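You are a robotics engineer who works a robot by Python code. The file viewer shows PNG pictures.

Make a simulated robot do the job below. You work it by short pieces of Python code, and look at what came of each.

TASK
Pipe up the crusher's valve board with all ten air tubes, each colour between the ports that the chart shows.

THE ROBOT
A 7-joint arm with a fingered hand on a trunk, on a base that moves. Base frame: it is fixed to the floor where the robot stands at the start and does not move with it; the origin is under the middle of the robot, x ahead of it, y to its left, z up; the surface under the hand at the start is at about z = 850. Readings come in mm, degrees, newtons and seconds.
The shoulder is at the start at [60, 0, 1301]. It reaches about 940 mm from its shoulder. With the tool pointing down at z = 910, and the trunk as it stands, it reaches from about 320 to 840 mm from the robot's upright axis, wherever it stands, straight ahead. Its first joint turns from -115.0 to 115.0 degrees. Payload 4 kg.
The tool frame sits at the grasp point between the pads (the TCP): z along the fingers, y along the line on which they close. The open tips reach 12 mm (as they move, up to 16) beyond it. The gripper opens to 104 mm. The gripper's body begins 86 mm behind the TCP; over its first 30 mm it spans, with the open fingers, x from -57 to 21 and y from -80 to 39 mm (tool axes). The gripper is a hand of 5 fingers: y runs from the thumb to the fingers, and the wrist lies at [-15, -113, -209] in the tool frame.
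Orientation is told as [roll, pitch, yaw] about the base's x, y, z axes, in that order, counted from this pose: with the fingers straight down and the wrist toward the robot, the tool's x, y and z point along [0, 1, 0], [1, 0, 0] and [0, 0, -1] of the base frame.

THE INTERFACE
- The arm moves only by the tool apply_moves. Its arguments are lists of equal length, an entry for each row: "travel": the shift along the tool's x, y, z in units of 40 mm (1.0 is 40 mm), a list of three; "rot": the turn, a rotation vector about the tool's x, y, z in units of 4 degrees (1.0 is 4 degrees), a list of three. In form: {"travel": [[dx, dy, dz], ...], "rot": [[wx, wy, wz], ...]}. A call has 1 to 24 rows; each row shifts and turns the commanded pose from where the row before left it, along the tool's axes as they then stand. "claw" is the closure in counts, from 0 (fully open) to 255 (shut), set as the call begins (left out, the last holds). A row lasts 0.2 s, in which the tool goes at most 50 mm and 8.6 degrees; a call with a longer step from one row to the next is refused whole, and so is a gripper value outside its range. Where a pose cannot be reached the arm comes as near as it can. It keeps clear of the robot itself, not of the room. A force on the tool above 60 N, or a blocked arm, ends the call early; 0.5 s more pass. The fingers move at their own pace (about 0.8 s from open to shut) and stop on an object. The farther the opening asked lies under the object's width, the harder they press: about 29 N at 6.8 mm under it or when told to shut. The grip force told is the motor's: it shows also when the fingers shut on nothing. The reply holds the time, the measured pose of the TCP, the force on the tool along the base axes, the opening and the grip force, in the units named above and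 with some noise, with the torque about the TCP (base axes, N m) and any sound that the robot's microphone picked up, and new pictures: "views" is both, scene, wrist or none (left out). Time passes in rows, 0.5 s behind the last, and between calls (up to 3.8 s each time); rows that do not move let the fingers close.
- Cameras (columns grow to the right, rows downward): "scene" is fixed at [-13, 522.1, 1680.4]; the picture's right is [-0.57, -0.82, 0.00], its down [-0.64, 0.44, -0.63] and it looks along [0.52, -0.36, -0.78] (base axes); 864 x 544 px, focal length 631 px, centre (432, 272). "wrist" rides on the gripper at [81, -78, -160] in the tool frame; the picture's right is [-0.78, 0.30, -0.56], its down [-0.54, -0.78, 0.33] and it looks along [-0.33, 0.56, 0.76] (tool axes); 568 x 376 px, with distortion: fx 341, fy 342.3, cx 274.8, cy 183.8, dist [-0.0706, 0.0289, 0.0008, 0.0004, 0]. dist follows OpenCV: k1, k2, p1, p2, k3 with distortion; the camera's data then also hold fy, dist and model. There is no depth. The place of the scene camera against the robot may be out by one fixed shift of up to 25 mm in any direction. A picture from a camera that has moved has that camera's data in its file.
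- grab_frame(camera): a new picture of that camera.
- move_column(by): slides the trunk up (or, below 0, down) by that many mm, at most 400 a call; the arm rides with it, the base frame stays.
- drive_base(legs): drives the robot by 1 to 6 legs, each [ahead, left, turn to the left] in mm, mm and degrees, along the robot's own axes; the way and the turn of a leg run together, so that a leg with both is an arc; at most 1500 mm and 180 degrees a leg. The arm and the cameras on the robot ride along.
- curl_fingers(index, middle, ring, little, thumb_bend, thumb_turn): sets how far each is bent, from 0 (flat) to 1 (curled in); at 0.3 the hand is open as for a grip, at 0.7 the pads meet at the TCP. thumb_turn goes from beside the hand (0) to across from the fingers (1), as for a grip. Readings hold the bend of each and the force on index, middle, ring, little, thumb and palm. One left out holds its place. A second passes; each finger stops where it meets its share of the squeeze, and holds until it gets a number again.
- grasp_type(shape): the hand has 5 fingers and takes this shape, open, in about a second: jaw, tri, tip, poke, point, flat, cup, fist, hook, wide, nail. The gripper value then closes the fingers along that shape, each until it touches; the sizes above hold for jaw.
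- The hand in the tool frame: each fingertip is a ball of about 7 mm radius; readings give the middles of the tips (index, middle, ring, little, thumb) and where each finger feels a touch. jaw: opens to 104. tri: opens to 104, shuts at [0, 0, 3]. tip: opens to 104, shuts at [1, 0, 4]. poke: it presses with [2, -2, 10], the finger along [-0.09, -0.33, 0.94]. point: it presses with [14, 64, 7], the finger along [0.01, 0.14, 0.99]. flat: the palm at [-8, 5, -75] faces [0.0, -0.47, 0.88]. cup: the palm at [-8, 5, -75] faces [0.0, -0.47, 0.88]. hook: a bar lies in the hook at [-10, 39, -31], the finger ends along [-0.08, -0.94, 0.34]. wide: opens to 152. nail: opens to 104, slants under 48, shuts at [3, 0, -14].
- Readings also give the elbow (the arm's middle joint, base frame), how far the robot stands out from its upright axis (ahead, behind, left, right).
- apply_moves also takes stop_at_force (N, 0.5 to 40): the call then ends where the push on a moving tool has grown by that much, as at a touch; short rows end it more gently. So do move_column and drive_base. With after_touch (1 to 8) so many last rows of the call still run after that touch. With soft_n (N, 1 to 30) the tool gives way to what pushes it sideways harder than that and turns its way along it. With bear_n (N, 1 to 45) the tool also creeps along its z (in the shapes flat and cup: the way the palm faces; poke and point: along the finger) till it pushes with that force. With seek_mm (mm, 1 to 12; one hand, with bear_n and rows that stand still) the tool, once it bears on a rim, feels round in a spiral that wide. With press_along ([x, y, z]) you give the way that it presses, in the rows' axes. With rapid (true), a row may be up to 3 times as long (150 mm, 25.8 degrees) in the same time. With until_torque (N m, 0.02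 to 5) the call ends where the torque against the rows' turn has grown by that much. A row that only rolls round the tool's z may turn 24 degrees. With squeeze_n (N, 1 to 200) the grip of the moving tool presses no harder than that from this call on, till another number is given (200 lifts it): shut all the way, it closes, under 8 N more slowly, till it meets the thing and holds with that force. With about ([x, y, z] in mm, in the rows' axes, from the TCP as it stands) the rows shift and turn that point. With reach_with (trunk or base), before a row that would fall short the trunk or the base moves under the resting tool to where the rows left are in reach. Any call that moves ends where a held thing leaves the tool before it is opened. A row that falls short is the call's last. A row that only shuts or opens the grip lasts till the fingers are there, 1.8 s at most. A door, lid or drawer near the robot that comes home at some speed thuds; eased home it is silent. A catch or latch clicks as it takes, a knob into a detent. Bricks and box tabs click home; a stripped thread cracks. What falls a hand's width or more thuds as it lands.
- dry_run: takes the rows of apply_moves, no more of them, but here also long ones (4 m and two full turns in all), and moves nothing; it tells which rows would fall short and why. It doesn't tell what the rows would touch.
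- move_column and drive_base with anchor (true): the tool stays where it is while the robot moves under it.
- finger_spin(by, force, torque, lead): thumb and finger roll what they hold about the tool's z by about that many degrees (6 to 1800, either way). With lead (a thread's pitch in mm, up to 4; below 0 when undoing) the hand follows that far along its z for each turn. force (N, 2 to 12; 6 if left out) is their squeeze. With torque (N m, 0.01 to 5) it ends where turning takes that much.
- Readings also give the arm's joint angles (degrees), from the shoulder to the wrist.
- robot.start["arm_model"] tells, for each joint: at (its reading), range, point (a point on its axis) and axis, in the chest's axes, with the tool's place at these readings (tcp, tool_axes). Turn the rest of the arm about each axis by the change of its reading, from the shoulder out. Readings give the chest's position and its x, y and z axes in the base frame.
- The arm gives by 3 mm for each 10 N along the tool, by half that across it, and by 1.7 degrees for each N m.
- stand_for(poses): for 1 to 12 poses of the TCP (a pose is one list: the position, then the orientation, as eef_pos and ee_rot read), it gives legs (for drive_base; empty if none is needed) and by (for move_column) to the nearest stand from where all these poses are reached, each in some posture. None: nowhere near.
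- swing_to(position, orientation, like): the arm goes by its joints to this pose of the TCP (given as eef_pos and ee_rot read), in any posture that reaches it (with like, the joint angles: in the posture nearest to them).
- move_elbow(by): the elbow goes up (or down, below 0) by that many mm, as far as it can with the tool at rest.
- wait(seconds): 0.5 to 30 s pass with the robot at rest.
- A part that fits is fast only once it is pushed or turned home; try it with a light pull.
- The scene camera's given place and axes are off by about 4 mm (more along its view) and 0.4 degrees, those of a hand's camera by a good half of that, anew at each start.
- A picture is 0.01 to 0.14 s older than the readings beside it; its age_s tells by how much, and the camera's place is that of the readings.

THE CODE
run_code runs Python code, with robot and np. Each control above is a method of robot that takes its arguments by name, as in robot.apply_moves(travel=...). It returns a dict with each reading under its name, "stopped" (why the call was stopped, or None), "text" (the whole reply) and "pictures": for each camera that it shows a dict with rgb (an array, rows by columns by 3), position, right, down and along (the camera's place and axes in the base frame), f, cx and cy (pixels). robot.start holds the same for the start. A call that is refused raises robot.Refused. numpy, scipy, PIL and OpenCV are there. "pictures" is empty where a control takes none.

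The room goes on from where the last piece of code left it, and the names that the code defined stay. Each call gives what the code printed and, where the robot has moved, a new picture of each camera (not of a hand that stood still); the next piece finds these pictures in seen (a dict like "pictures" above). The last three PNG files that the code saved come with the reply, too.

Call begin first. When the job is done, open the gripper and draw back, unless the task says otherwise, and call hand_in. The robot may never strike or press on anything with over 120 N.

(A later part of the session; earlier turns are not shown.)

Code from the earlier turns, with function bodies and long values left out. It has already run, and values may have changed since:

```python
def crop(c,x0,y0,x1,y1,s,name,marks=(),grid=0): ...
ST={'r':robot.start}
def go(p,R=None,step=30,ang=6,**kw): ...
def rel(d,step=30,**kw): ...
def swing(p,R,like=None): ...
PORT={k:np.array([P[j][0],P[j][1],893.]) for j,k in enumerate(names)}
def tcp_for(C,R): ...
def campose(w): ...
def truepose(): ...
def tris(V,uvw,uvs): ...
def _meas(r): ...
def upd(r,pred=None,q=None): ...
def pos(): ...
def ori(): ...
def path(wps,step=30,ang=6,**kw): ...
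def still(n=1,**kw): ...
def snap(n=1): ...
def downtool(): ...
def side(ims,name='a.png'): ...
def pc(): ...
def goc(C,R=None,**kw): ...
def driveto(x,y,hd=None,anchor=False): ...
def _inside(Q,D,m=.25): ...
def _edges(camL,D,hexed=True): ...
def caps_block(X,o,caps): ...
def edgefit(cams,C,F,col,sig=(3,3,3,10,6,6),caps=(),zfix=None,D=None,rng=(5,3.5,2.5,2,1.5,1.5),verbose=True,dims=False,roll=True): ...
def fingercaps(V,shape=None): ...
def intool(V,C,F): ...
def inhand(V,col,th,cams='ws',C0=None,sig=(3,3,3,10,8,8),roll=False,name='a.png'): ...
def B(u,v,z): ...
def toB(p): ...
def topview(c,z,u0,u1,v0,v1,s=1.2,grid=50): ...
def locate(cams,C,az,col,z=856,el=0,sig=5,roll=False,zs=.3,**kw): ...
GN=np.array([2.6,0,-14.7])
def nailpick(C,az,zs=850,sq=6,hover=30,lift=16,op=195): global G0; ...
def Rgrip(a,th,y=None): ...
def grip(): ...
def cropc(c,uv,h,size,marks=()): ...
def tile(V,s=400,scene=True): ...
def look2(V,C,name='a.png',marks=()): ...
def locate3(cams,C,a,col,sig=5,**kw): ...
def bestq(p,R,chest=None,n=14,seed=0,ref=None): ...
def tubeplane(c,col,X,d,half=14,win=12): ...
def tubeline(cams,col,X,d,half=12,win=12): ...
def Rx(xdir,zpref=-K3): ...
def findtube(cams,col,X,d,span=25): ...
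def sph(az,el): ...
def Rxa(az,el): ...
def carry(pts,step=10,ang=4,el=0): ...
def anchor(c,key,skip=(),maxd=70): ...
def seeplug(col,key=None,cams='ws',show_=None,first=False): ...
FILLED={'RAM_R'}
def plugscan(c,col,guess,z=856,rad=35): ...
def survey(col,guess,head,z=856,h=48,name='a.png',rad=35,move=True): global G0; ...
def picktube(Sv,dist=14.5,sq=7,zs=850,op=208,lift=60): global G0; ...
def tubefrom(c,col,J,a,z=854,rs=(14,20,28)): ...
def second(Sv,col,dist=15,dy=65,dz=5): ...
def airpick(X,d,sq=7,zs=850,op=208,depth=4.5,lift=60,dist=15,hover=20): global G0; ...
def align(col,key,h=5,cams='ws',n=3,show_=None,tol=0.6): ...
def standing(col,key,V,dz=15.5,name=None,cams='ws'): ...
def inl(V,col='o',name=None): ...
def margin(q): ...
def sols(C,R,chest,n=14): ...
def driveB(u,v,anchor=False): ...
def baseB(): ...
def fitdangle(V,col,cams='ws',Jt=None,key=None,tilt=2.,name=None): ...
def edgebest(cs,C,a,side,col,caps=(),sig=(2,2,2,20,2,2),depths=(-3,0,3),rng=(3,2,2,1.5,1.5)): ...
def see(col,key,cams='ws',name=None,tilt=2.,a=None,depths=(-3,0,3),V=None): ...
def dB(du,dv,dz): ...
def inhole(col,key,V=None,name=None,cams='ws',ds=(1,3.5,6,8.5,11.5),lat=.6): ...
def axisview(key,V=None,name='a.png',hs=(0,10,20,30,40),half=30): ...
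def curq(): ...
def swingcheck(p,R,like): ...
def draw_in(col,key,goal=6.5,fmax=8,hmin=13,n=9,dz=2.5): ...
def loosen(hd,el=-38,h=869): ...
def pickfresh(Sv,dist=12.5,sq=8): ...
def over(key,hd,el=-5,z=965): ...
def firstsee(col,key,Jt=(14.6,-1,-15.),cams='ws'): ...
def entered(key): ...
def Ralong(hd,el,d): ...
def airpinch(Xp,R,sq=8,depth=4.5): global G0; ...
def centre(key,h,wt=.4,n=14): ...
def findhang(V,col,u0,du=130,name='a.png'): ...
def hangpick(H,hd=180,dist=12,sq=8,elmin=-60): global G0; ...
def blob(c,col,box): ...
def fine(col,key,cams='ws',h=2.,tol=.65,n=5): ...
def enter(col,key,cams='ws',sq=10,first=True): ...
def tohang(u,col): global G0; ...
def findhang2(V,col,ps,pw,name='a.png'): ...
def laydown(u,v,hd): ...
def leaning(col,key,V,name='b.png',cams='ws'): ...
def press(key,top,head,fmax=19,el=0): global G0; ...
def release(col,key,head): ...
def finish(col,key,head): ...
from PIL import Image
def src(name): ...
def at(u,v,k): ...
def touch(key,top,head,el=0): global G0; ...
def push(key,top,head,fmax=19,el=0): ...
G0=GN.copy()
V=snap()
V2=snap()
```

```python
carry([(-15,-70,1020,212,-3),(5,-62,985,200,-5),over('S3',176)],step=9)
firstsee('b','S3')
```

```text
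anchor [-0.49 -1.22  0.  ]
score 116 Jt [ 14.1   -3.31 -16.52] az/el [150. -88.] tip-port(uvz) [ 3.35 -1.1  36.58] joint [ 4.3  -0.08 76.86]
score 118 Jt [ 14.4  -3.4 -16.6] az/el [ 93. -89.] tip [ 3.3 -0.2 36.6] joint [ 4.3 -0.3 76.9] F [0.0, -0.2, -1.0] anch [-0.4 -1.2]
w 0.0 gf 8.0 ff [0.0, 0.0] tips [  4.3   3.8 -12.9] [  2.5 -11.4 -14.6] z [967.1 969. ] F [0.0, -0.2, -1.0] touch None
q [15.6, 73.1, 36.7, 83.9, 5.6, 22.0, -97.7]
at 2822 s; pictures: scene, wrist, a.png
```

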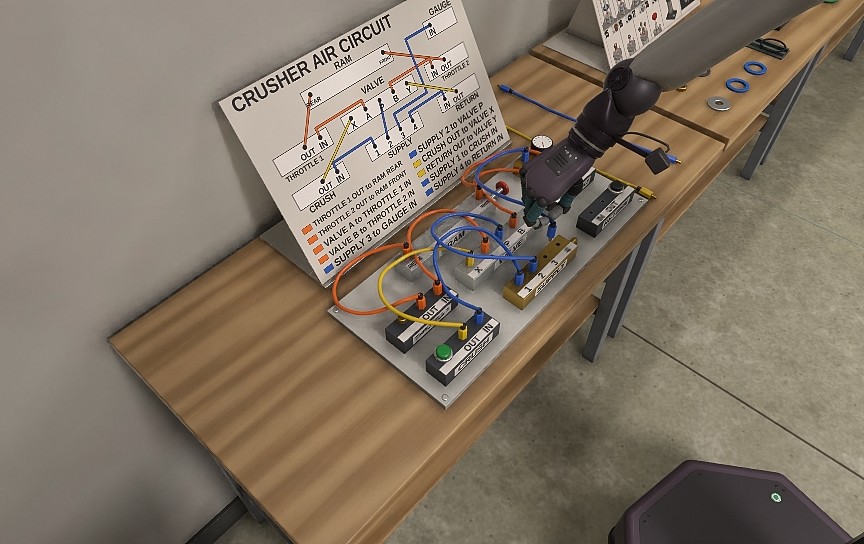

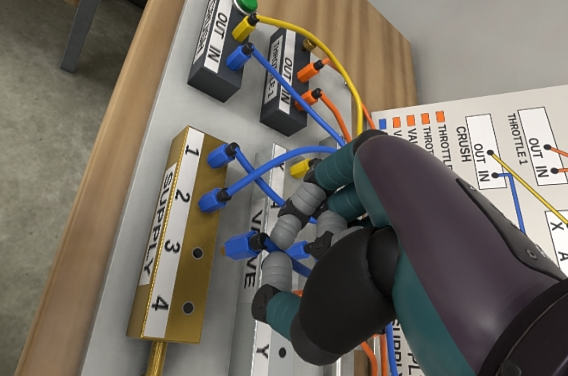

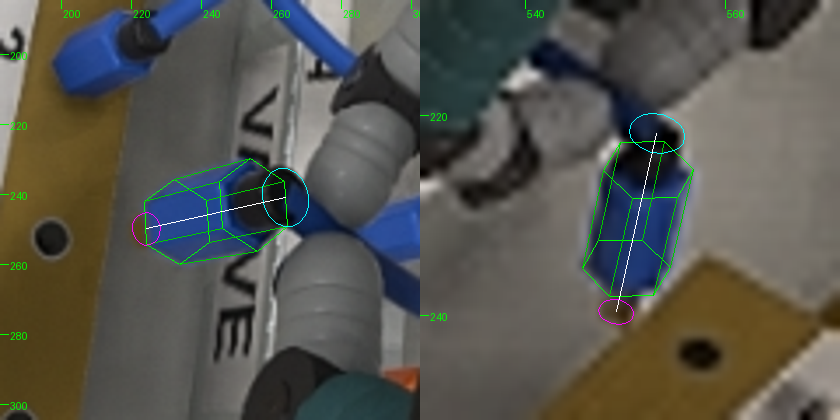

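```python
enter('b','S3',sq=10)
print(entered('S3'))
if entered('S3'): draw_in('b','S3',n=10,hmin=18,fmax=7.5,goal=6.8)
V=snap(); inhole('b','S3',V,name='b.png',ds=(4,7,9)); grip()
```

```text
score 117 Jt [ 14.3  -3.  -16.2] az/el [ 78. -89.] tip [ 3.3  0.2 36.2] joint [ 4.  -0.1 76.5] F [0.7, 0.0, -0.8] anch [-0.5 -1.2]
score 124 Jt [ 14.7  -2.8 -15.9] az/el [ 46. -89.] tip [-1.  -0.1  4.5] joint [-0.7 -0.6 44.8] F [-0.9, -0.1, 0.4] anch [ 0.  -1.2]
score 120 Jt [ 14.6  -3.1 -15.7] az/el [107. -90.] tip [ 0.2 -0.3  1.7] joint [ 0.5 -0.3 42. ] F [0.2, -0.3, -1.1] anch [ 0.2 -0.8]
anchor [ 1.09 -1.44  0.  ]
in hole: scores [(133, np.float64(2.4)), (133, np.float64(2.6)), (132, np.float64(2.9))] tip [ 0.1 -0.1 -2.4] joint [-0.5 -0.8 37.9] el -89 Jt [ 15.3  -2.3 -16.9] F [-1.2, 0.4, 0.8]
pinch [ 1.5 12.4 32.7]
True
in hole: scores [(132, np.float64(3.5)), (133, np.float64(3.8)), (131, np.float64(3.9))] tip [ 0.4  0.4 -3.8] joint [ 0.8  0.5 36.5] el -89 Jt [ 14.   -3.2 -18.4] F [-0.3, 0.2, 2.8]
   pinch [ 1.9 13.  30.1] w 0.0
in hole: scores [(127, np.float64(3.7)), (127, np.float64(3.9)), (127, np.float64(4.2))] tip [ 0.3  0.1 -3.9] joint [-0.1 -0.2 36.4] el -89 Jt [ 13.8  -3.3 -19.3] F [0.2, 0.0, 4.1]
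   pinch [ 1.2 12.5 28. ] w 0.0
in hole: scores [(132, np.float64(4.4)), (130, np.float64(4.5)), (90, np.float64(8.9))] tip [ 0.5  0.  -4.3] joint [ 0.7  1.2 35.9] el -88 Jt [ 14.4  -3.1 -21. ] F [0.3, -0.3, 3.7]
   pinch [ 1.4 13.  25.8] w 0.0
in hole: scores [(126, np.float64(6.0)), (127, np.float64(6.2)), (124, np.float64(6.6))] tip [ 0.5  0.5 -6.2] joint [ 0.9 -0.2 34.1] el -89 Jt [ 12.1  -3.6 -22.2] F [0.5, 0.0, 5.3]
   pinch [ 0.9 11.8 23.3] w 0.1
in hole: scores [(124, np.float64(6.4)), (123, np.float64(6.6)), (121, np.float64(7.0))] tip [ 0.3  0.1 -6.4] joint [-0.8  0.2 33.9] el -88 Jt [ 12.7  -3.5 -23.7] F [0.0, 0.6, 7.8]
   pinch [ 0.  11.8 21.1] w 0.6
in hole: scores [(121, np.float64(6.2)), (123, np.float64(6.4)), (123, np.float64(6.7))] tip [ 0.3  0.1 -6.4] joint [-0.8  0.2 33.8] el -88 Jt [ 12.6  -3.5 -23.6] F [0.5, 0.1, 7.2]
w 0.6 gf 10.0 ff [0.3, 0.3] tips [  4.3   3.8 -12.9] [  2.  -13.1 -16.2] z [916.3 919.8] F [0.5, 0.1, 7.2] touch None
at 2843 s; pictures: scene, wrist, a.png, b.png
```

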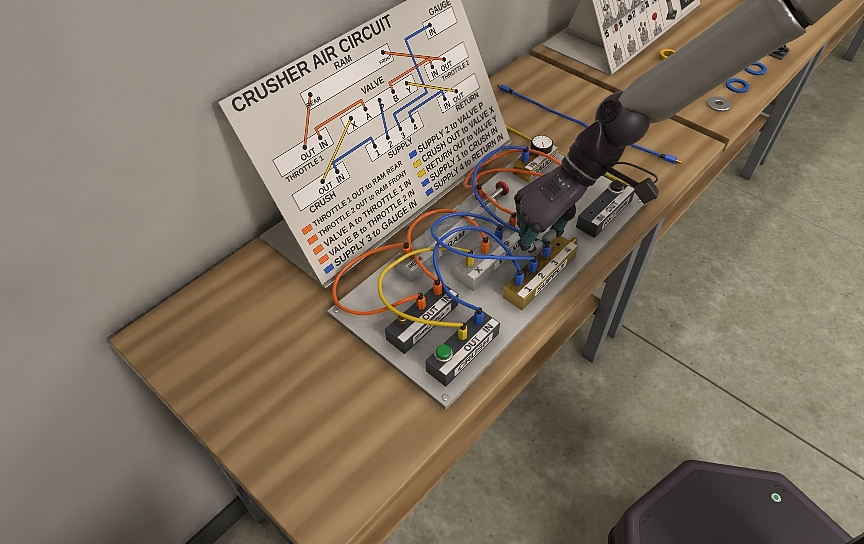

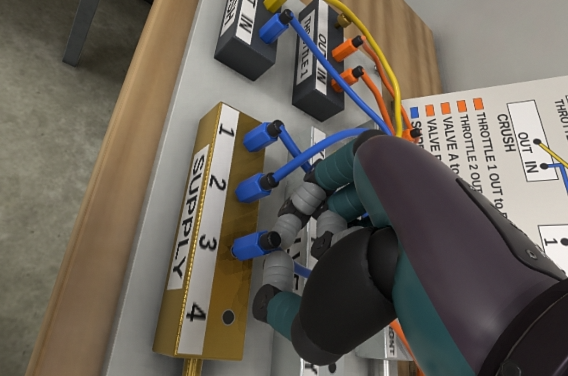

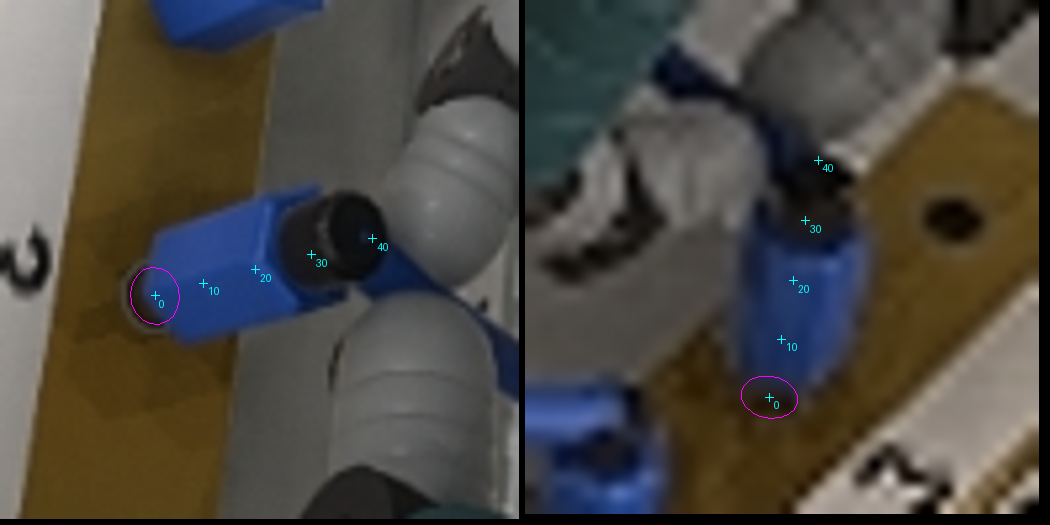

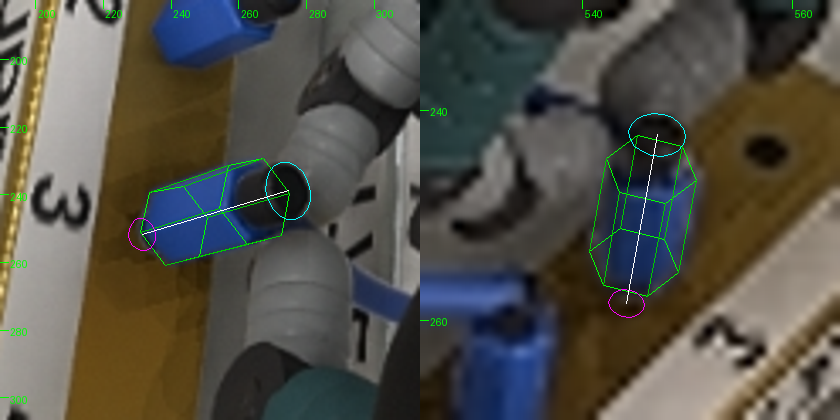

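```python
ok,J=release('b','S3',176); print(ok,toB(J))
Image.open('a.png').save('b.png')
if ok:
    top=J; f,dz=touch('S3',top,172); print(dz)
```

```text
lean: score 134 tip [ 0.3  0.2 -6.5] top [-0.1  1.1 33.8] el -89
True [ 17.84 -80.78 926.83]
STOPPED: stopped in row 11: the force on the tool changed by as much as was asked; the commanded pose now lies on the r
touch dF [-0.5 -0.7  1.3] pinch [ 1.6  2.2 41. ] top z 33.8
w 0.1 gf 7.8 ff [0.0, 0.1] tips [  4.    1.8 -14.2] [  1.8  -7.7 -14.5] z [933.9 934.2] F [-0.4, -0.3, 1.2] touch None
anchor [-1.21 -1.54  0.  ]
7.173091802185127
at 2858 s; pictures: scene, wrist, b.png, a.png
```

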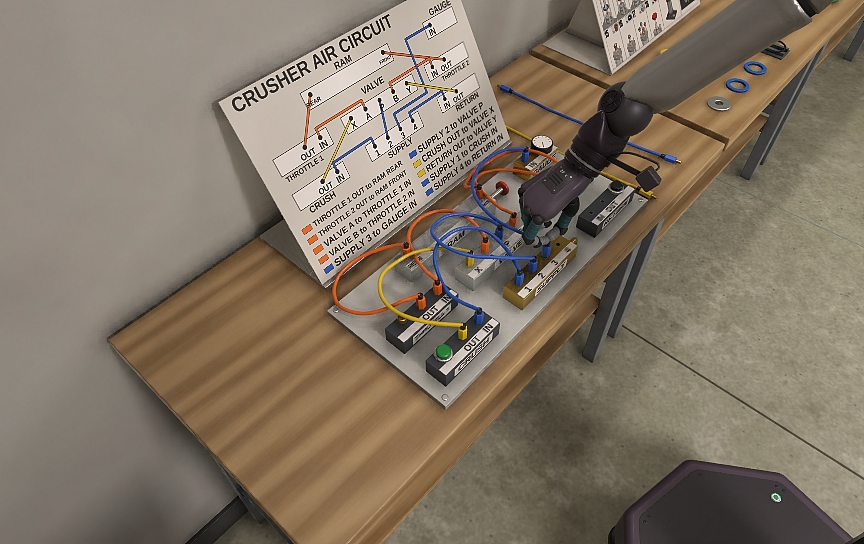

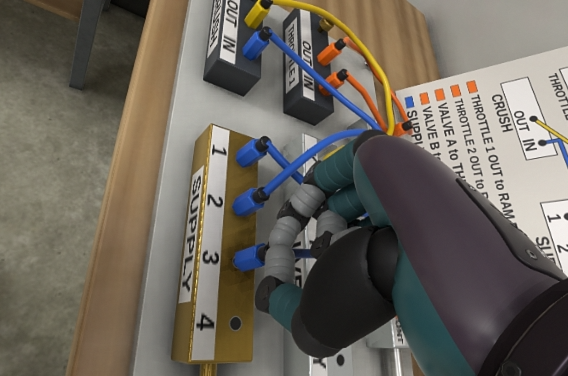

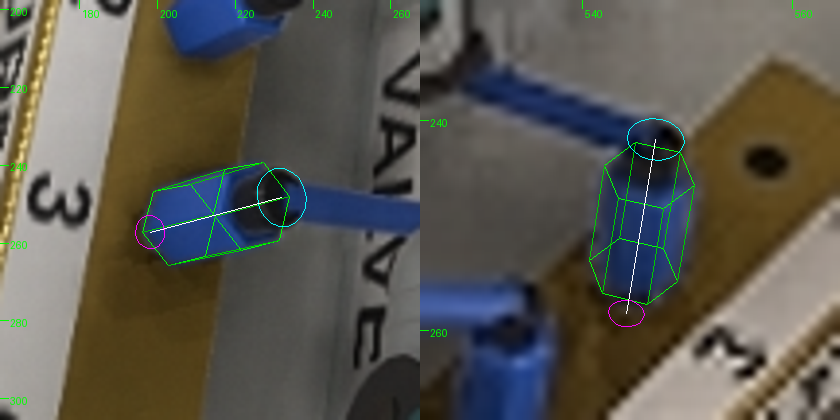

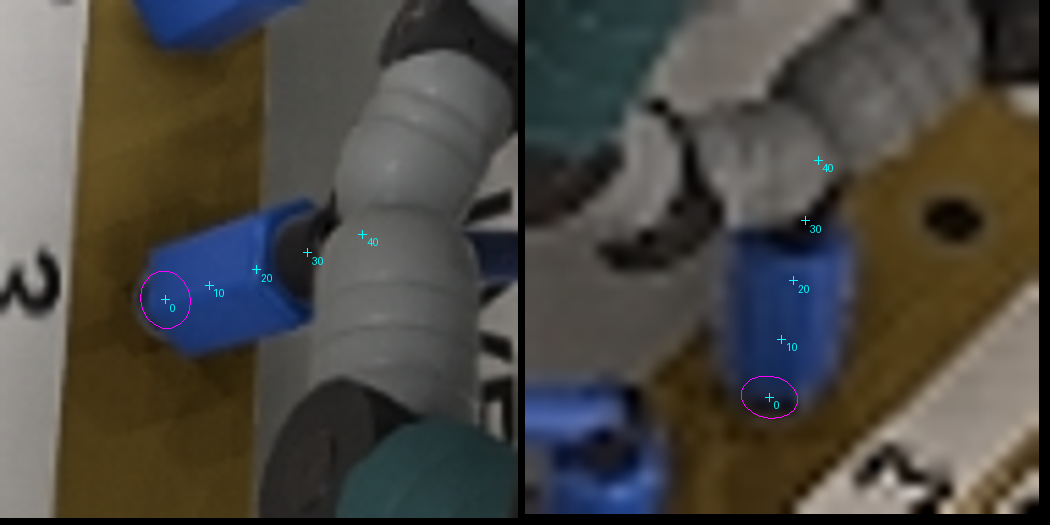

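```python
print(push('S3',top,172)); print(sorted(FILLED))
```

```text
NOTE: heard: snap
F [0.8, -2.4, 13.5] z 35.52057945965976
SNAP
lean: score 128 tip [ 0.7 -0.8 -9.5] top [-1.2 -0.2 30.7] el -87
True
['A', 'B', 'CI', 'CO', 'G', 'P', 'RAM_F', 'RAM_R', 'S1', 'S2', 'S3', 'T1I', 'T1O', 'T2I', 'T2O', 'X']
at 2865 s; pictures: scene, wrist, b.png
```

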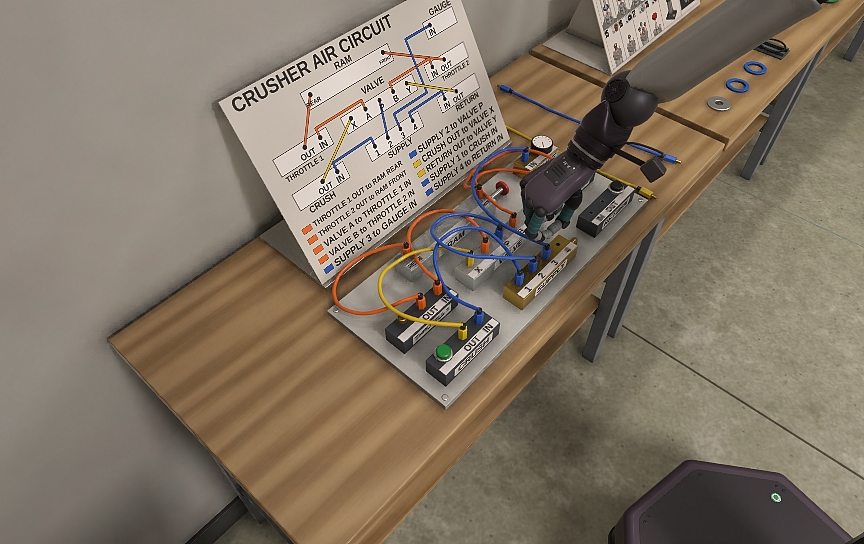

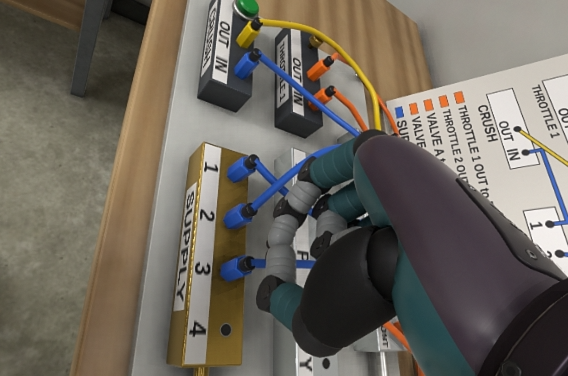

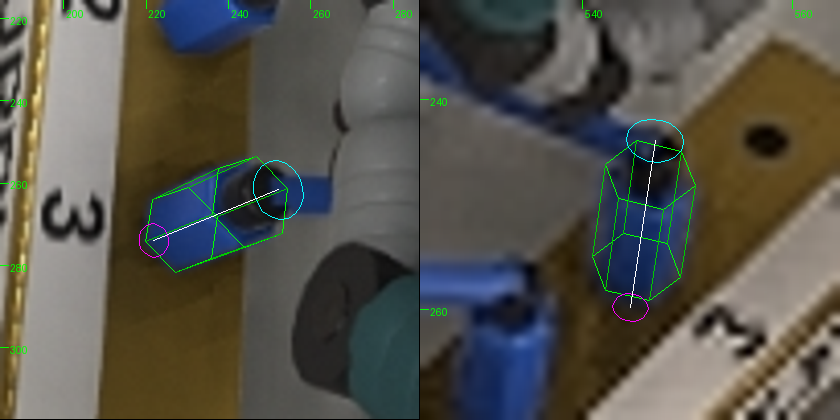

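```python
top=PORT['S3']+[0,0,28.8]; f,dz=touch('S3',top,172); print(dz)
r=still(8,bear_n=18,press_along=downtool()); print(r['contact_force'],pc()[2]-893,'snap' in r['text'])
rel([0,0,10],step=3); rel([0,0,6],step=3); f,dz=touch('S3',top,172); print(dz); rel([0,0,10],step=3); rel([0,0,25],step=10)
V=snap(); leaning('b','S3',V);
```

```text
STOPPED: stopped in row 10: the force on the tool changed by as much as was asked; the commanded pose now lies on the r
touch dF [0.1 0.  1.9] pinch [ 0.2  0.2 36. ] top z 28.8
w 0.1 gf 8.0 ff [0.1, 0.0] tips [  4.1   2.8 -14.4] [  2.   -7.3 -14.9] z [929.4 929.9] F [0.4, -0.2, 2.2] touch None
anchor [ 0.4  -1.08  0.  ]
7.246708049041558
[0.7, -1.0, 17.2] 34.50196447178837 False
STOPPED: stopped in row 11: the force on the tool changed by as much as was asked; the commanded pose now lies on the r
touch dF [ 1.1  0.8 -0.7] pinch [-0.5  0.6 35.8] top z 28.8
w 0.1 gf 8.1 ff [0.0, 0.0] tips [  5.4   3.  -13.3] [  1.3  -7.3 -15. ] z [928.  929.7] F [0.7, 0.7, -0.5] touch None
anchor [-0.34 -0.82  0.  ]
7.042592465180746
lean: score 126 tip [  0.6  -0.4 -10.4] top [-0.4  0.3 29.9] el -88
at 2885 s; pictures: scene, wrist, a.png, b.png
```

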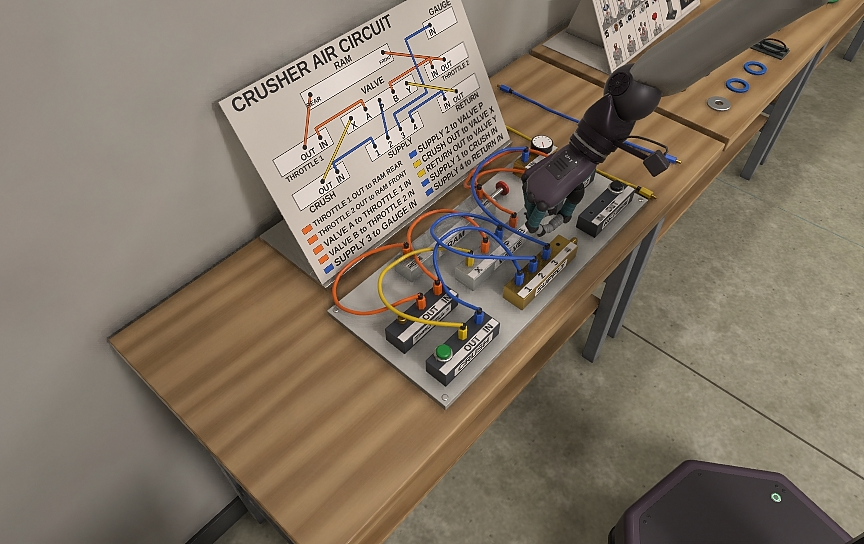

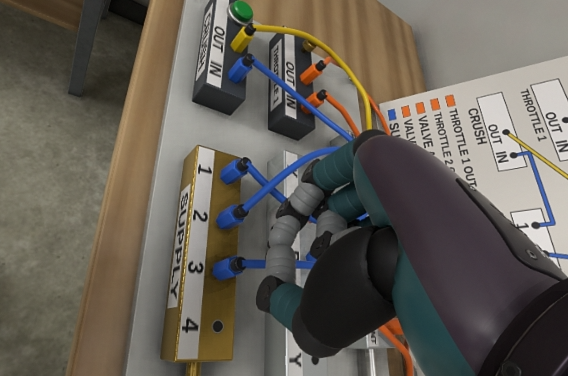

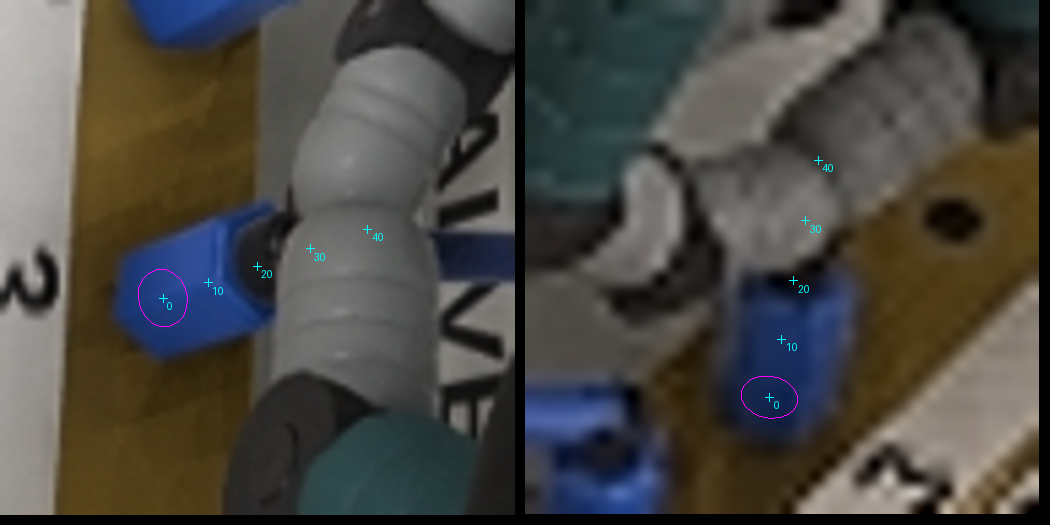

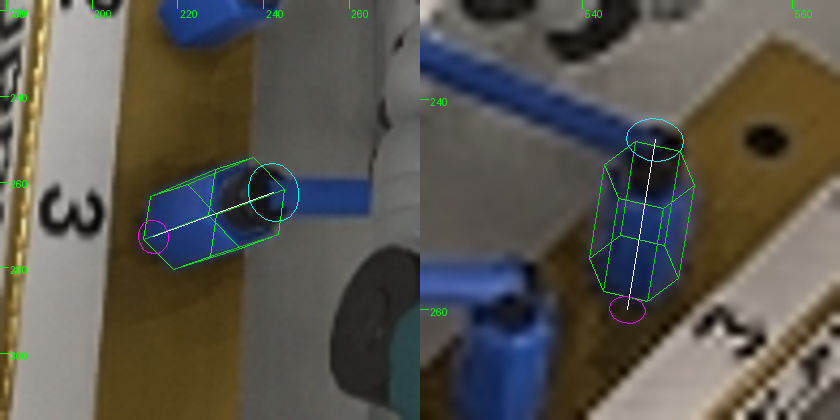

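```python
rel([0,0,45],step=15); carry([(120,-130,1020,150,0)],step=20); driveB(220,-640,anchor=True)
carry([(300,-140,1000,112,0),(325,-125,915,105,0)],step=20); still(3); V=snap()
topview(V['w'],856,240,360,-160,-40,6,10).save('a.png'); print(ST['r']['joint angles'],G0)
```

```text
base [ -67.6 -349.     0.8] chest [-64.8, -346.3, 1319.6]
[38.7, 76.8, 35.8, 106.1, 14.5, -26.5, -66.3] [  3.35  -2.15 -14.15]
at 2896 s; pictures: scene, wrist, a.png
```

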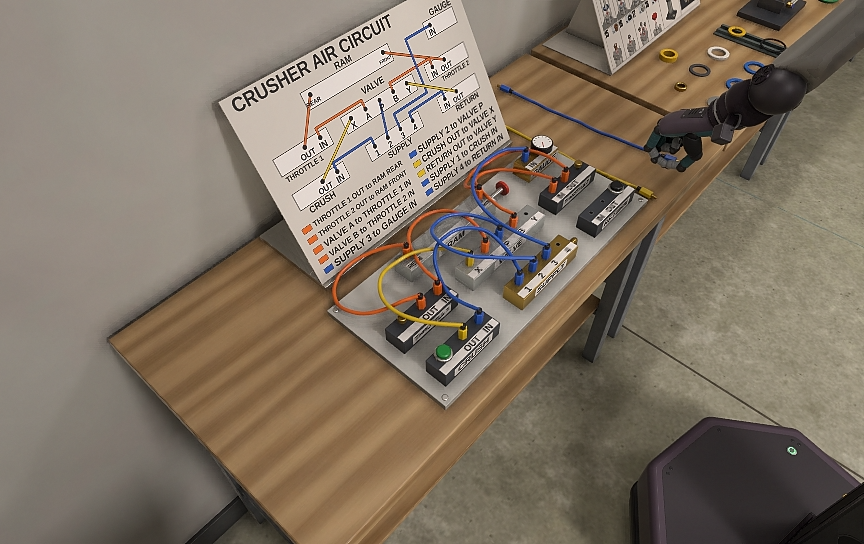

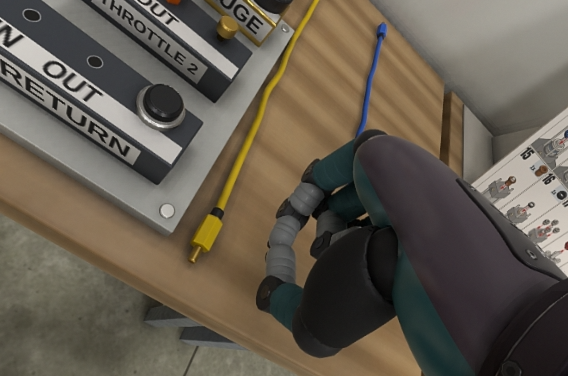

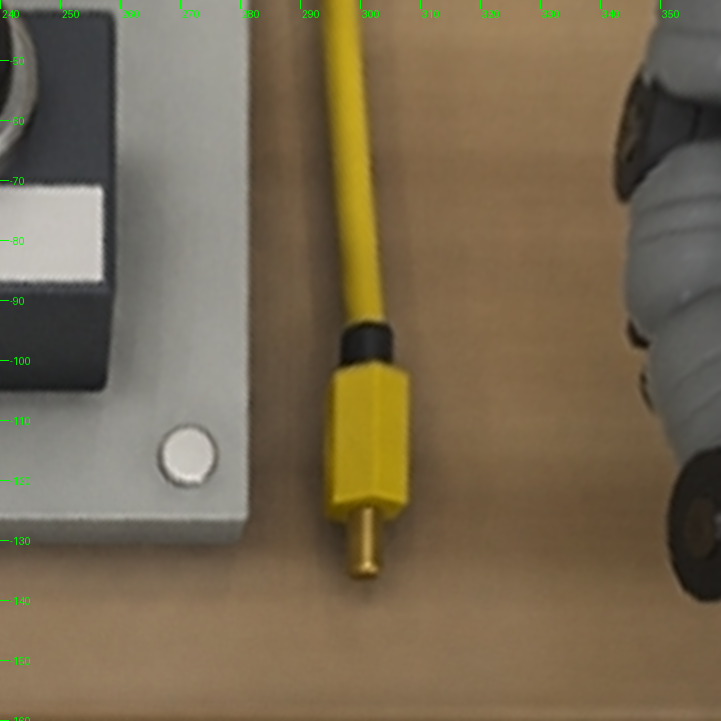

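```python
R=Rxa(103,0); goc(B(289,-108,895),R,step=10); goc(B(289,-108,872),R,step=5); still(2)
r=go(tcp_for(B(289,-108,861),R),R,step=1.5,stop_at_force=2.5); print(toB(pc()),r['contact_force'])
goc(B(297,-108,859.5),R,step=2); goc(B(343,-106,859),R,step=4); still(2); print(ST['r']['contact_force'])
rel(dB(-4,0,6),step=3); rel([0,0,50],step=10); carry([(380,-120,925,105,0)],step=15); still(2); V=snap()
topview(V['w'],856,270,430,-160,0,4,20).save('a.png')
```

```text
[ 288.69 -107.92  861.15] [0.2, -0.7, 0.3]
[0.3, -0.3, 0.5]
at 2912 s; pictures: scene, wrist, a.png
```

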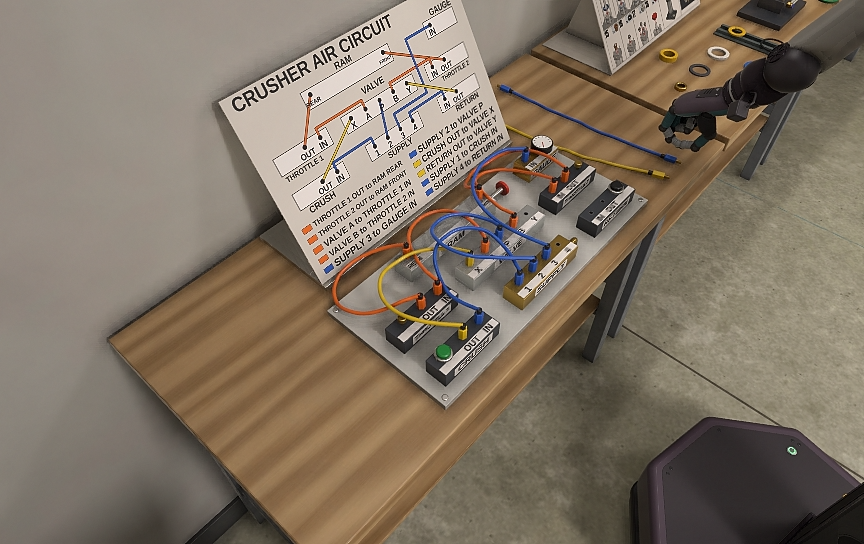

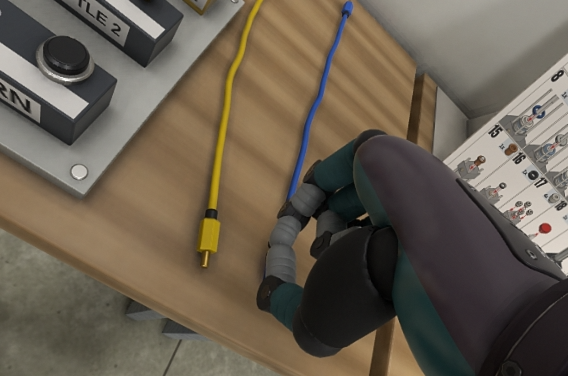

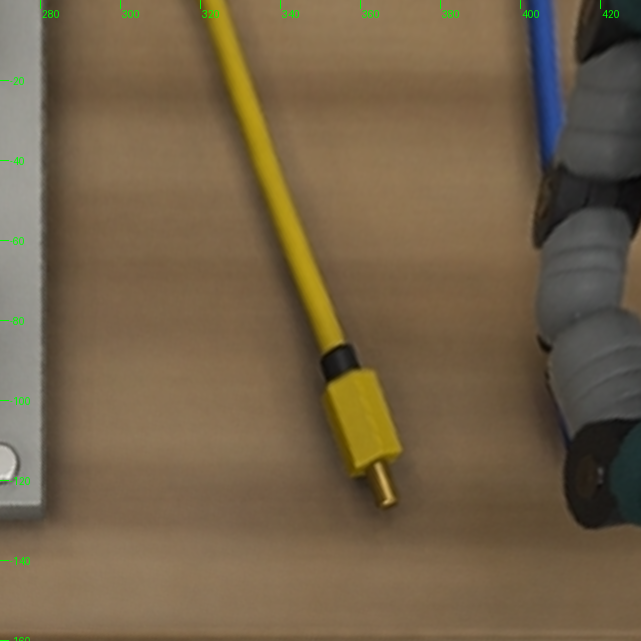

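```python
G0=GN.copy(); still(1,claw=205,squeeze_n=200); rel([0,0,40],step=15)
R=Rxa(205,0); pT=tcp_for(B(345,-75,965),R)
driveB(330,-620,anchor=True)
q1=swingcheck(pT,R,[25,77,35,75,-5,45,-115]); print(q1)
```

```text
base [ -20.5 -443.3    0.4] chest [-18.9, -448.1, 1321.2]
q1 [  21.   77.   37.   73.   -5.   54. -116.] err 0.0 min [ 326. -119.  956.  104.   -1.] max [387. -69. 967. 205.   1.]
[  20.83   77.24   36.87   73.43   -5.32   53.53 -115.67]
at 2917 s; pictures: scene, wrist
```

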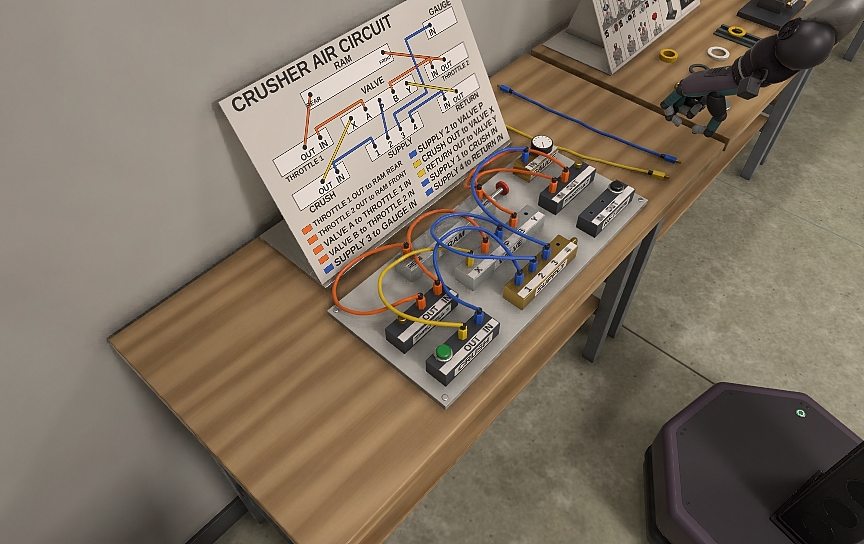

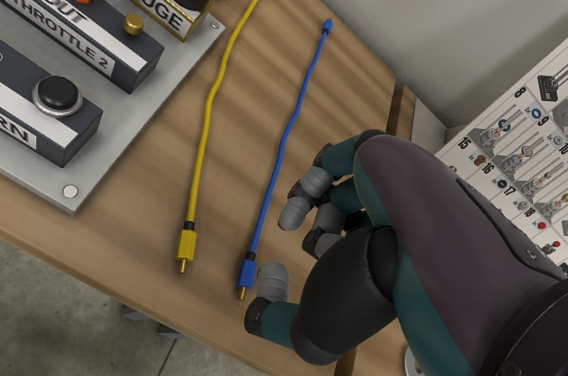

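```python
swing(pT,R,q1)
Sv=survey('y',B(360,-105,856),208,rad=15); print(ST['r']['joint angles'])
```

```text
score 93 plug [ 358.81 -106.22  856.  ] az [212.   -0.3] joint [352.74 -88.75 856.1 ] tube heading 212 fold 0
[21.0, 85.9, 36.3, 66.0, -9.2, 55.2, -120.2]
at 2922 s; pictures: scene, wrist, a.png
```

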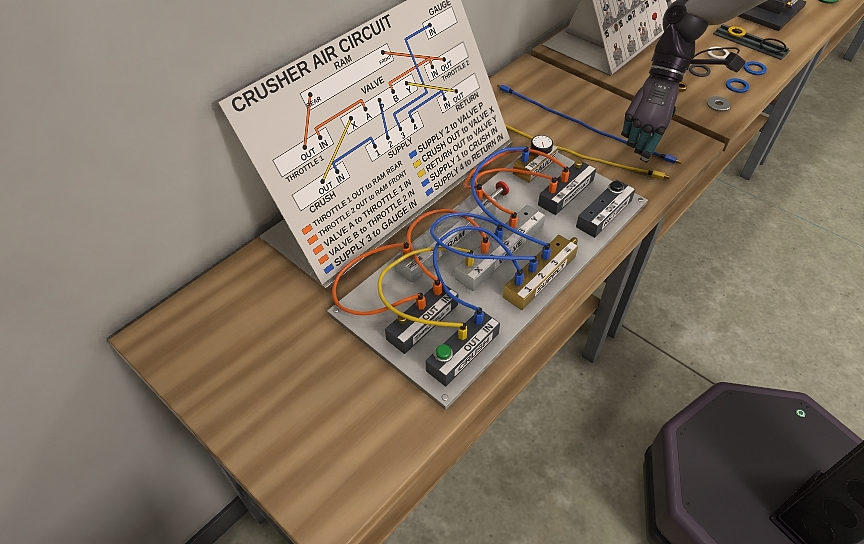

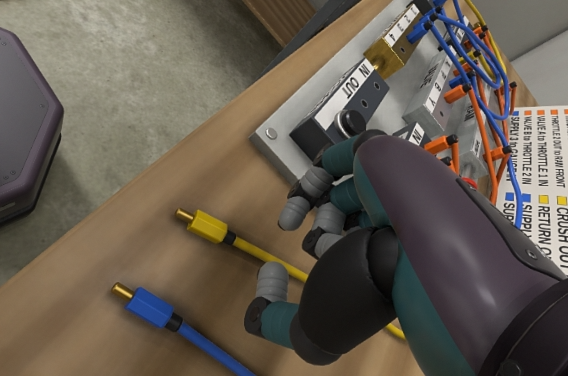

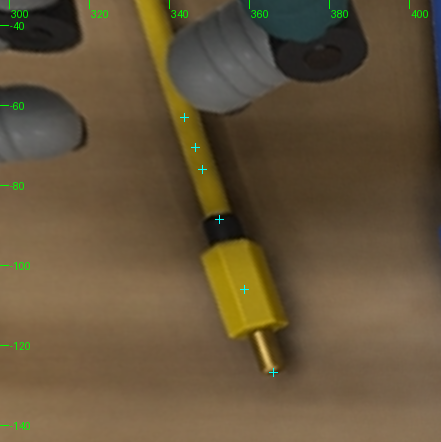

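```python
picktube(Sv,dist=12.5,sq=9,lift=12); V0=snap(); loosen(Sv['hd'],el=-44,h=865); grip(); 
p=toB(pc()); carry([(p[0],p[1],925,Sv['hd'],-10)],step=8,ang=5); still(4); V=snap(); grip()
side([Image.fromarray(v['w']['rgb']).crop((160,150,350,310)).resize((665,560),Image.BICUBIC) for v in (V0,V)])
```

```text
w 19.3 gf 0.0 ff [3.1, 0.0] tips [  2.6  17.3 -13.6] [  3.2 -16.7 -15.1] z [856.6 858.1] F [-0.5, 0.5, 3.2] touch [[6.8, 14.3, -7.0]]
w 0.2 gf 8.9 ff [1.3, 1.3] tips [  8.6   1.8 -14.6] [  3.5 -12.7 -14.9] z [857.7 858. ] F [1.3, -0.3, 2.7] touch [[7.3, 5.9, -7.0], [0.9, -6.8, -7.6]]
w 0.2 gf 9.7 ff [0.1, 0.0] tips [  8.6   1.8 -14.6] [  3.5 -12.7 -14.9] z [867.  867.3] F [0.2, -0.2, 0.3] touch None
w 0.2 gf 9.0 ff [0.0, 0.0] tips [  8.6   1.8 -14.6] [  3.5 -12.7 -14.9] z [864.5 868.3] F [0.5, 0.2, 0.8] touch None
w 0.2 gf 9.0 ff [0.0, 0.0] tips [  8.6   1.8 -14.6] [  3.5 -12.7 -14.9] z [909.4 913.2] F [-0.1, -0.2, -1.0] touch None
w 0.2 gf 8.2 ff [0.1, 0.0] tips [  8.6   1.8 -14.6] [  3.5 -12.7 -14.9] z [928.6 929.8] F [-1.1, -0.7, -0.9] touch None
at 2945 s; pictures: scene, wrist, a.png
```

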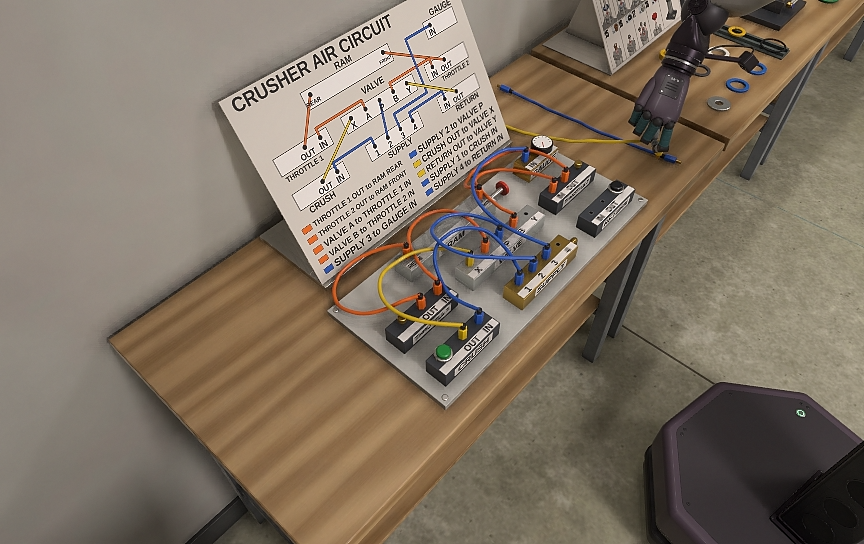

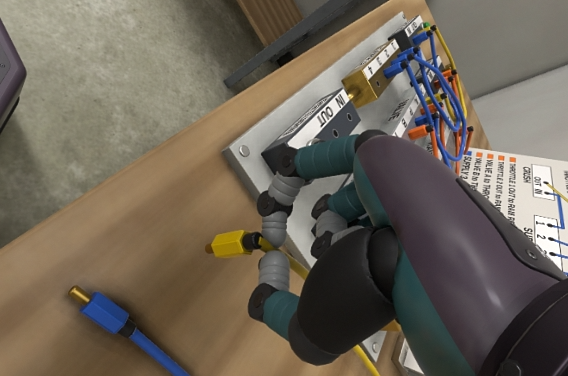

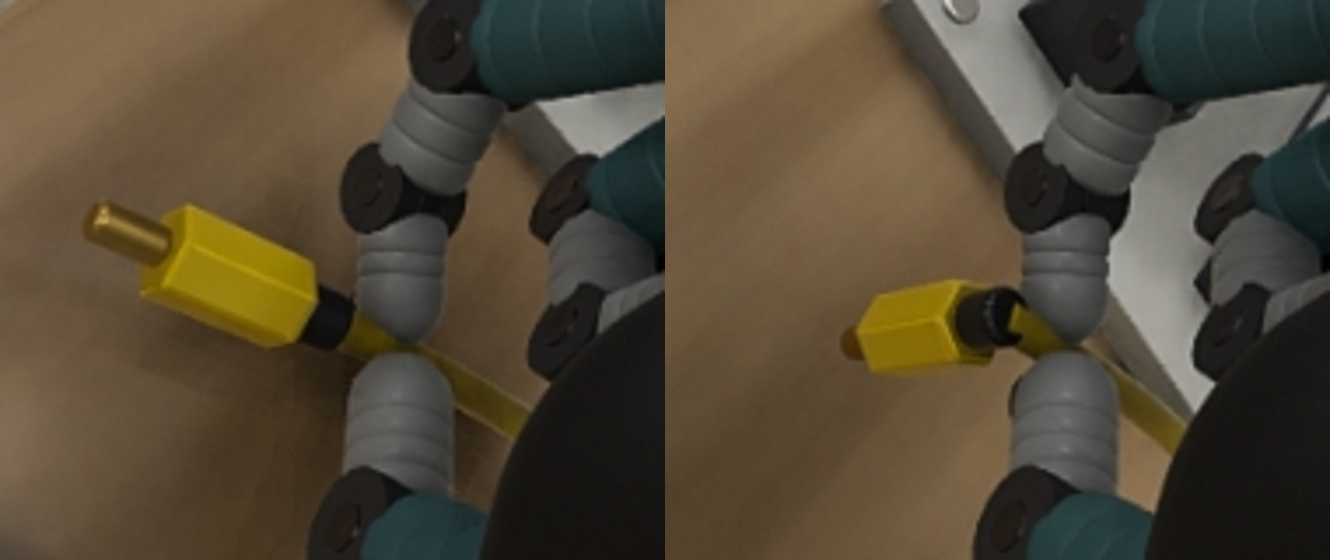

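```python
laydown(348,-72,205)
Sv=survey('y',B(355,-102,856),205,rad=25)
```

```text
score 92 plug [ 361.07 -102.4   856.  ] az [210.1   0.1] joint [355.55 -84.74 855.96] tube heading 211 fold -1
at 2961 s; pictures: scene, wrist, a.png
```

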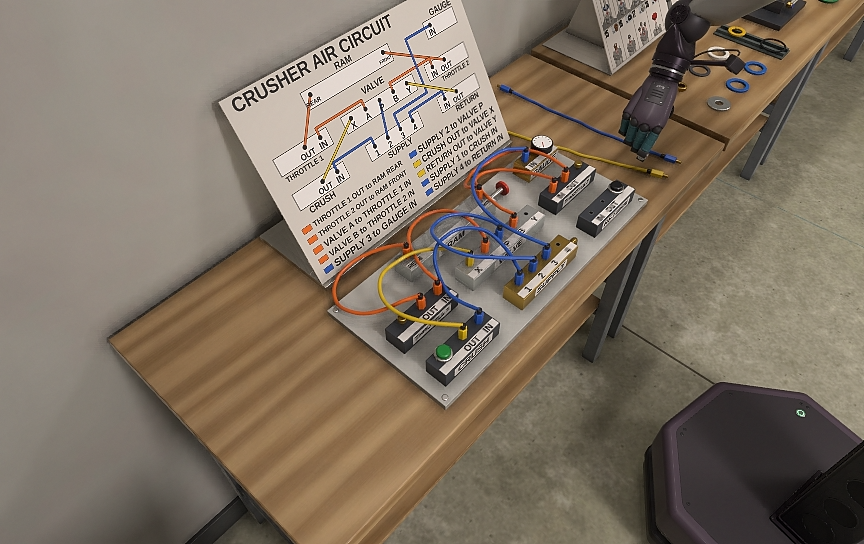

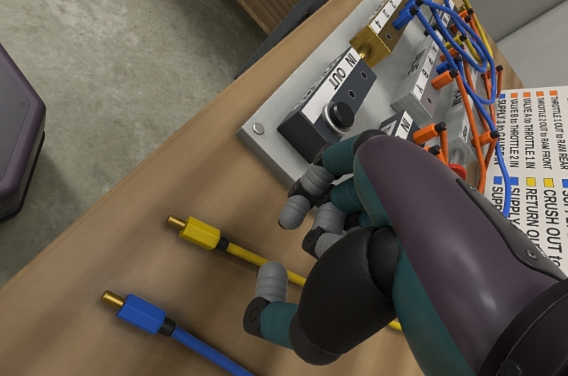

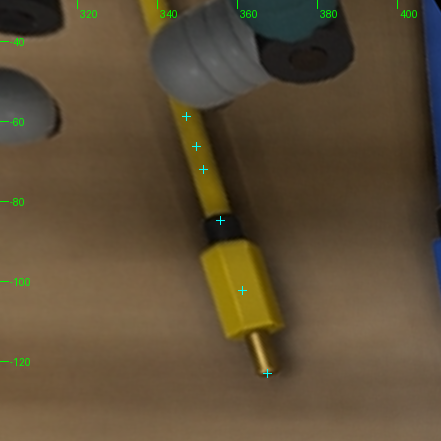

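```python
picktube(Sv,dist=12.5,sq=8,lift=60); still(4); grip(); V=snap(); crop(V['w'],170,160,340,300,4,'a.png')
```

```text
STOPPED: stopped in row 8: the force on the tool changed by as much as was asked; the commanded pose now lies on the ro
w 18.9 gf 0.0 ff [2.4, 0.0] tips [  3.4  16.1 -14.2] [  1.4 -18.6 -14.2] z [857.2 857.2] F [0.2, 0.2, 1.8] touch [[5.5, 12.3, -7.2]]
w 0.5 gf 7.5 ff [2.2, 0.1] tips [  3.9   6.  -14.3] [  1.8 -10.  -14.7] z [857.9 858.3] F [0.6, 0.0, 2.5] touch [[6.9, 10.5, -7.1]]
w 0.4 gf 7.7 ff [0.0, 0.1] tips [  3.9   6.  -14.3] [  1.8 -10.  -14.7] z [865.8 866.2] F [0.0, -0.2, 0.2] touch None
w 0.4 gf 8.3 ff [0.1, 0.1] tips [  3.9   6.  -14.3] [  1.8 -10.  -14.7] z [926.4 926.8] F [0.1, 0.4, 0.1] touch None
at 2974 s; pictures: scene, wrist, a.png
```

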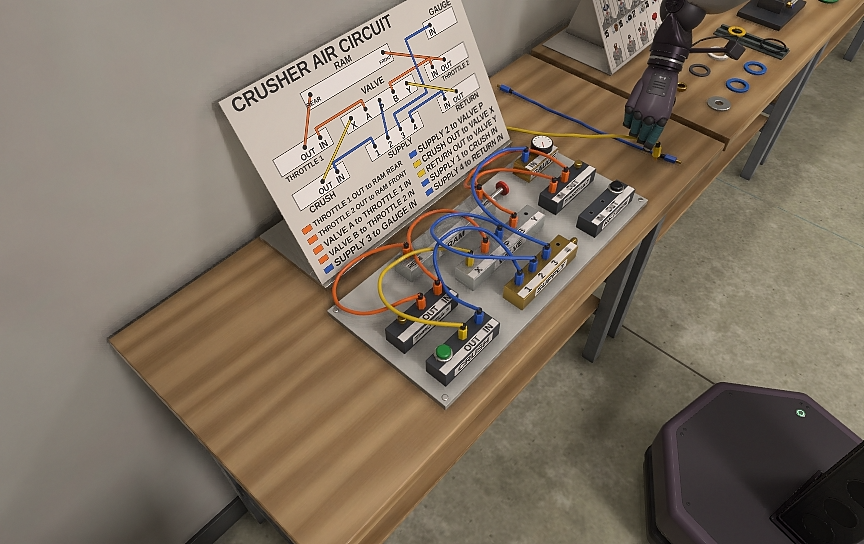

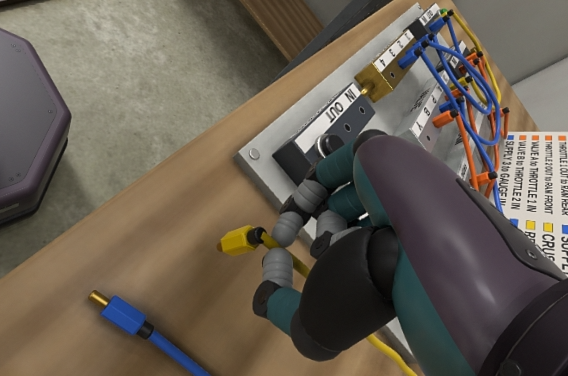

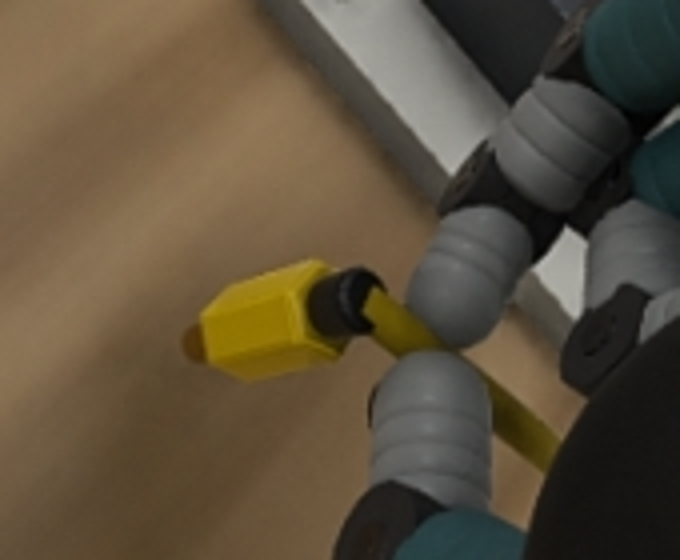

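```python
u=350
carry([(u,-105,1000,200,-10),(u,-150,1120,195,-10),(u,-190,1230,193,-10)],step=14); still(2); V=snap()
driveB(300,-690,anchor=True)
carry([(u,-280,1210,180,-10)],step=14); still(3); grip(); print(ST['r']['joint angles'])
Image.fromarray(V['s']['rgb']).save('a.png')
```

```text
base [ -96.7 -438.1    0.6] chest [-97.3, -437.6, 1319.7]
w 0.6 gf 7.9 ff [0.0, 0.1] tips [  3.9   6.  -14.3] [  1.8 -10.  -14.7] z [1213.4 1214.2] F [-0.6, 0.4, -0.3] touch None
[70.5, 36.7, 72.9, 119.4, 4.0, 41.1, -99.7]
at 2993 s; pictures: scene, wrist, a.png
```

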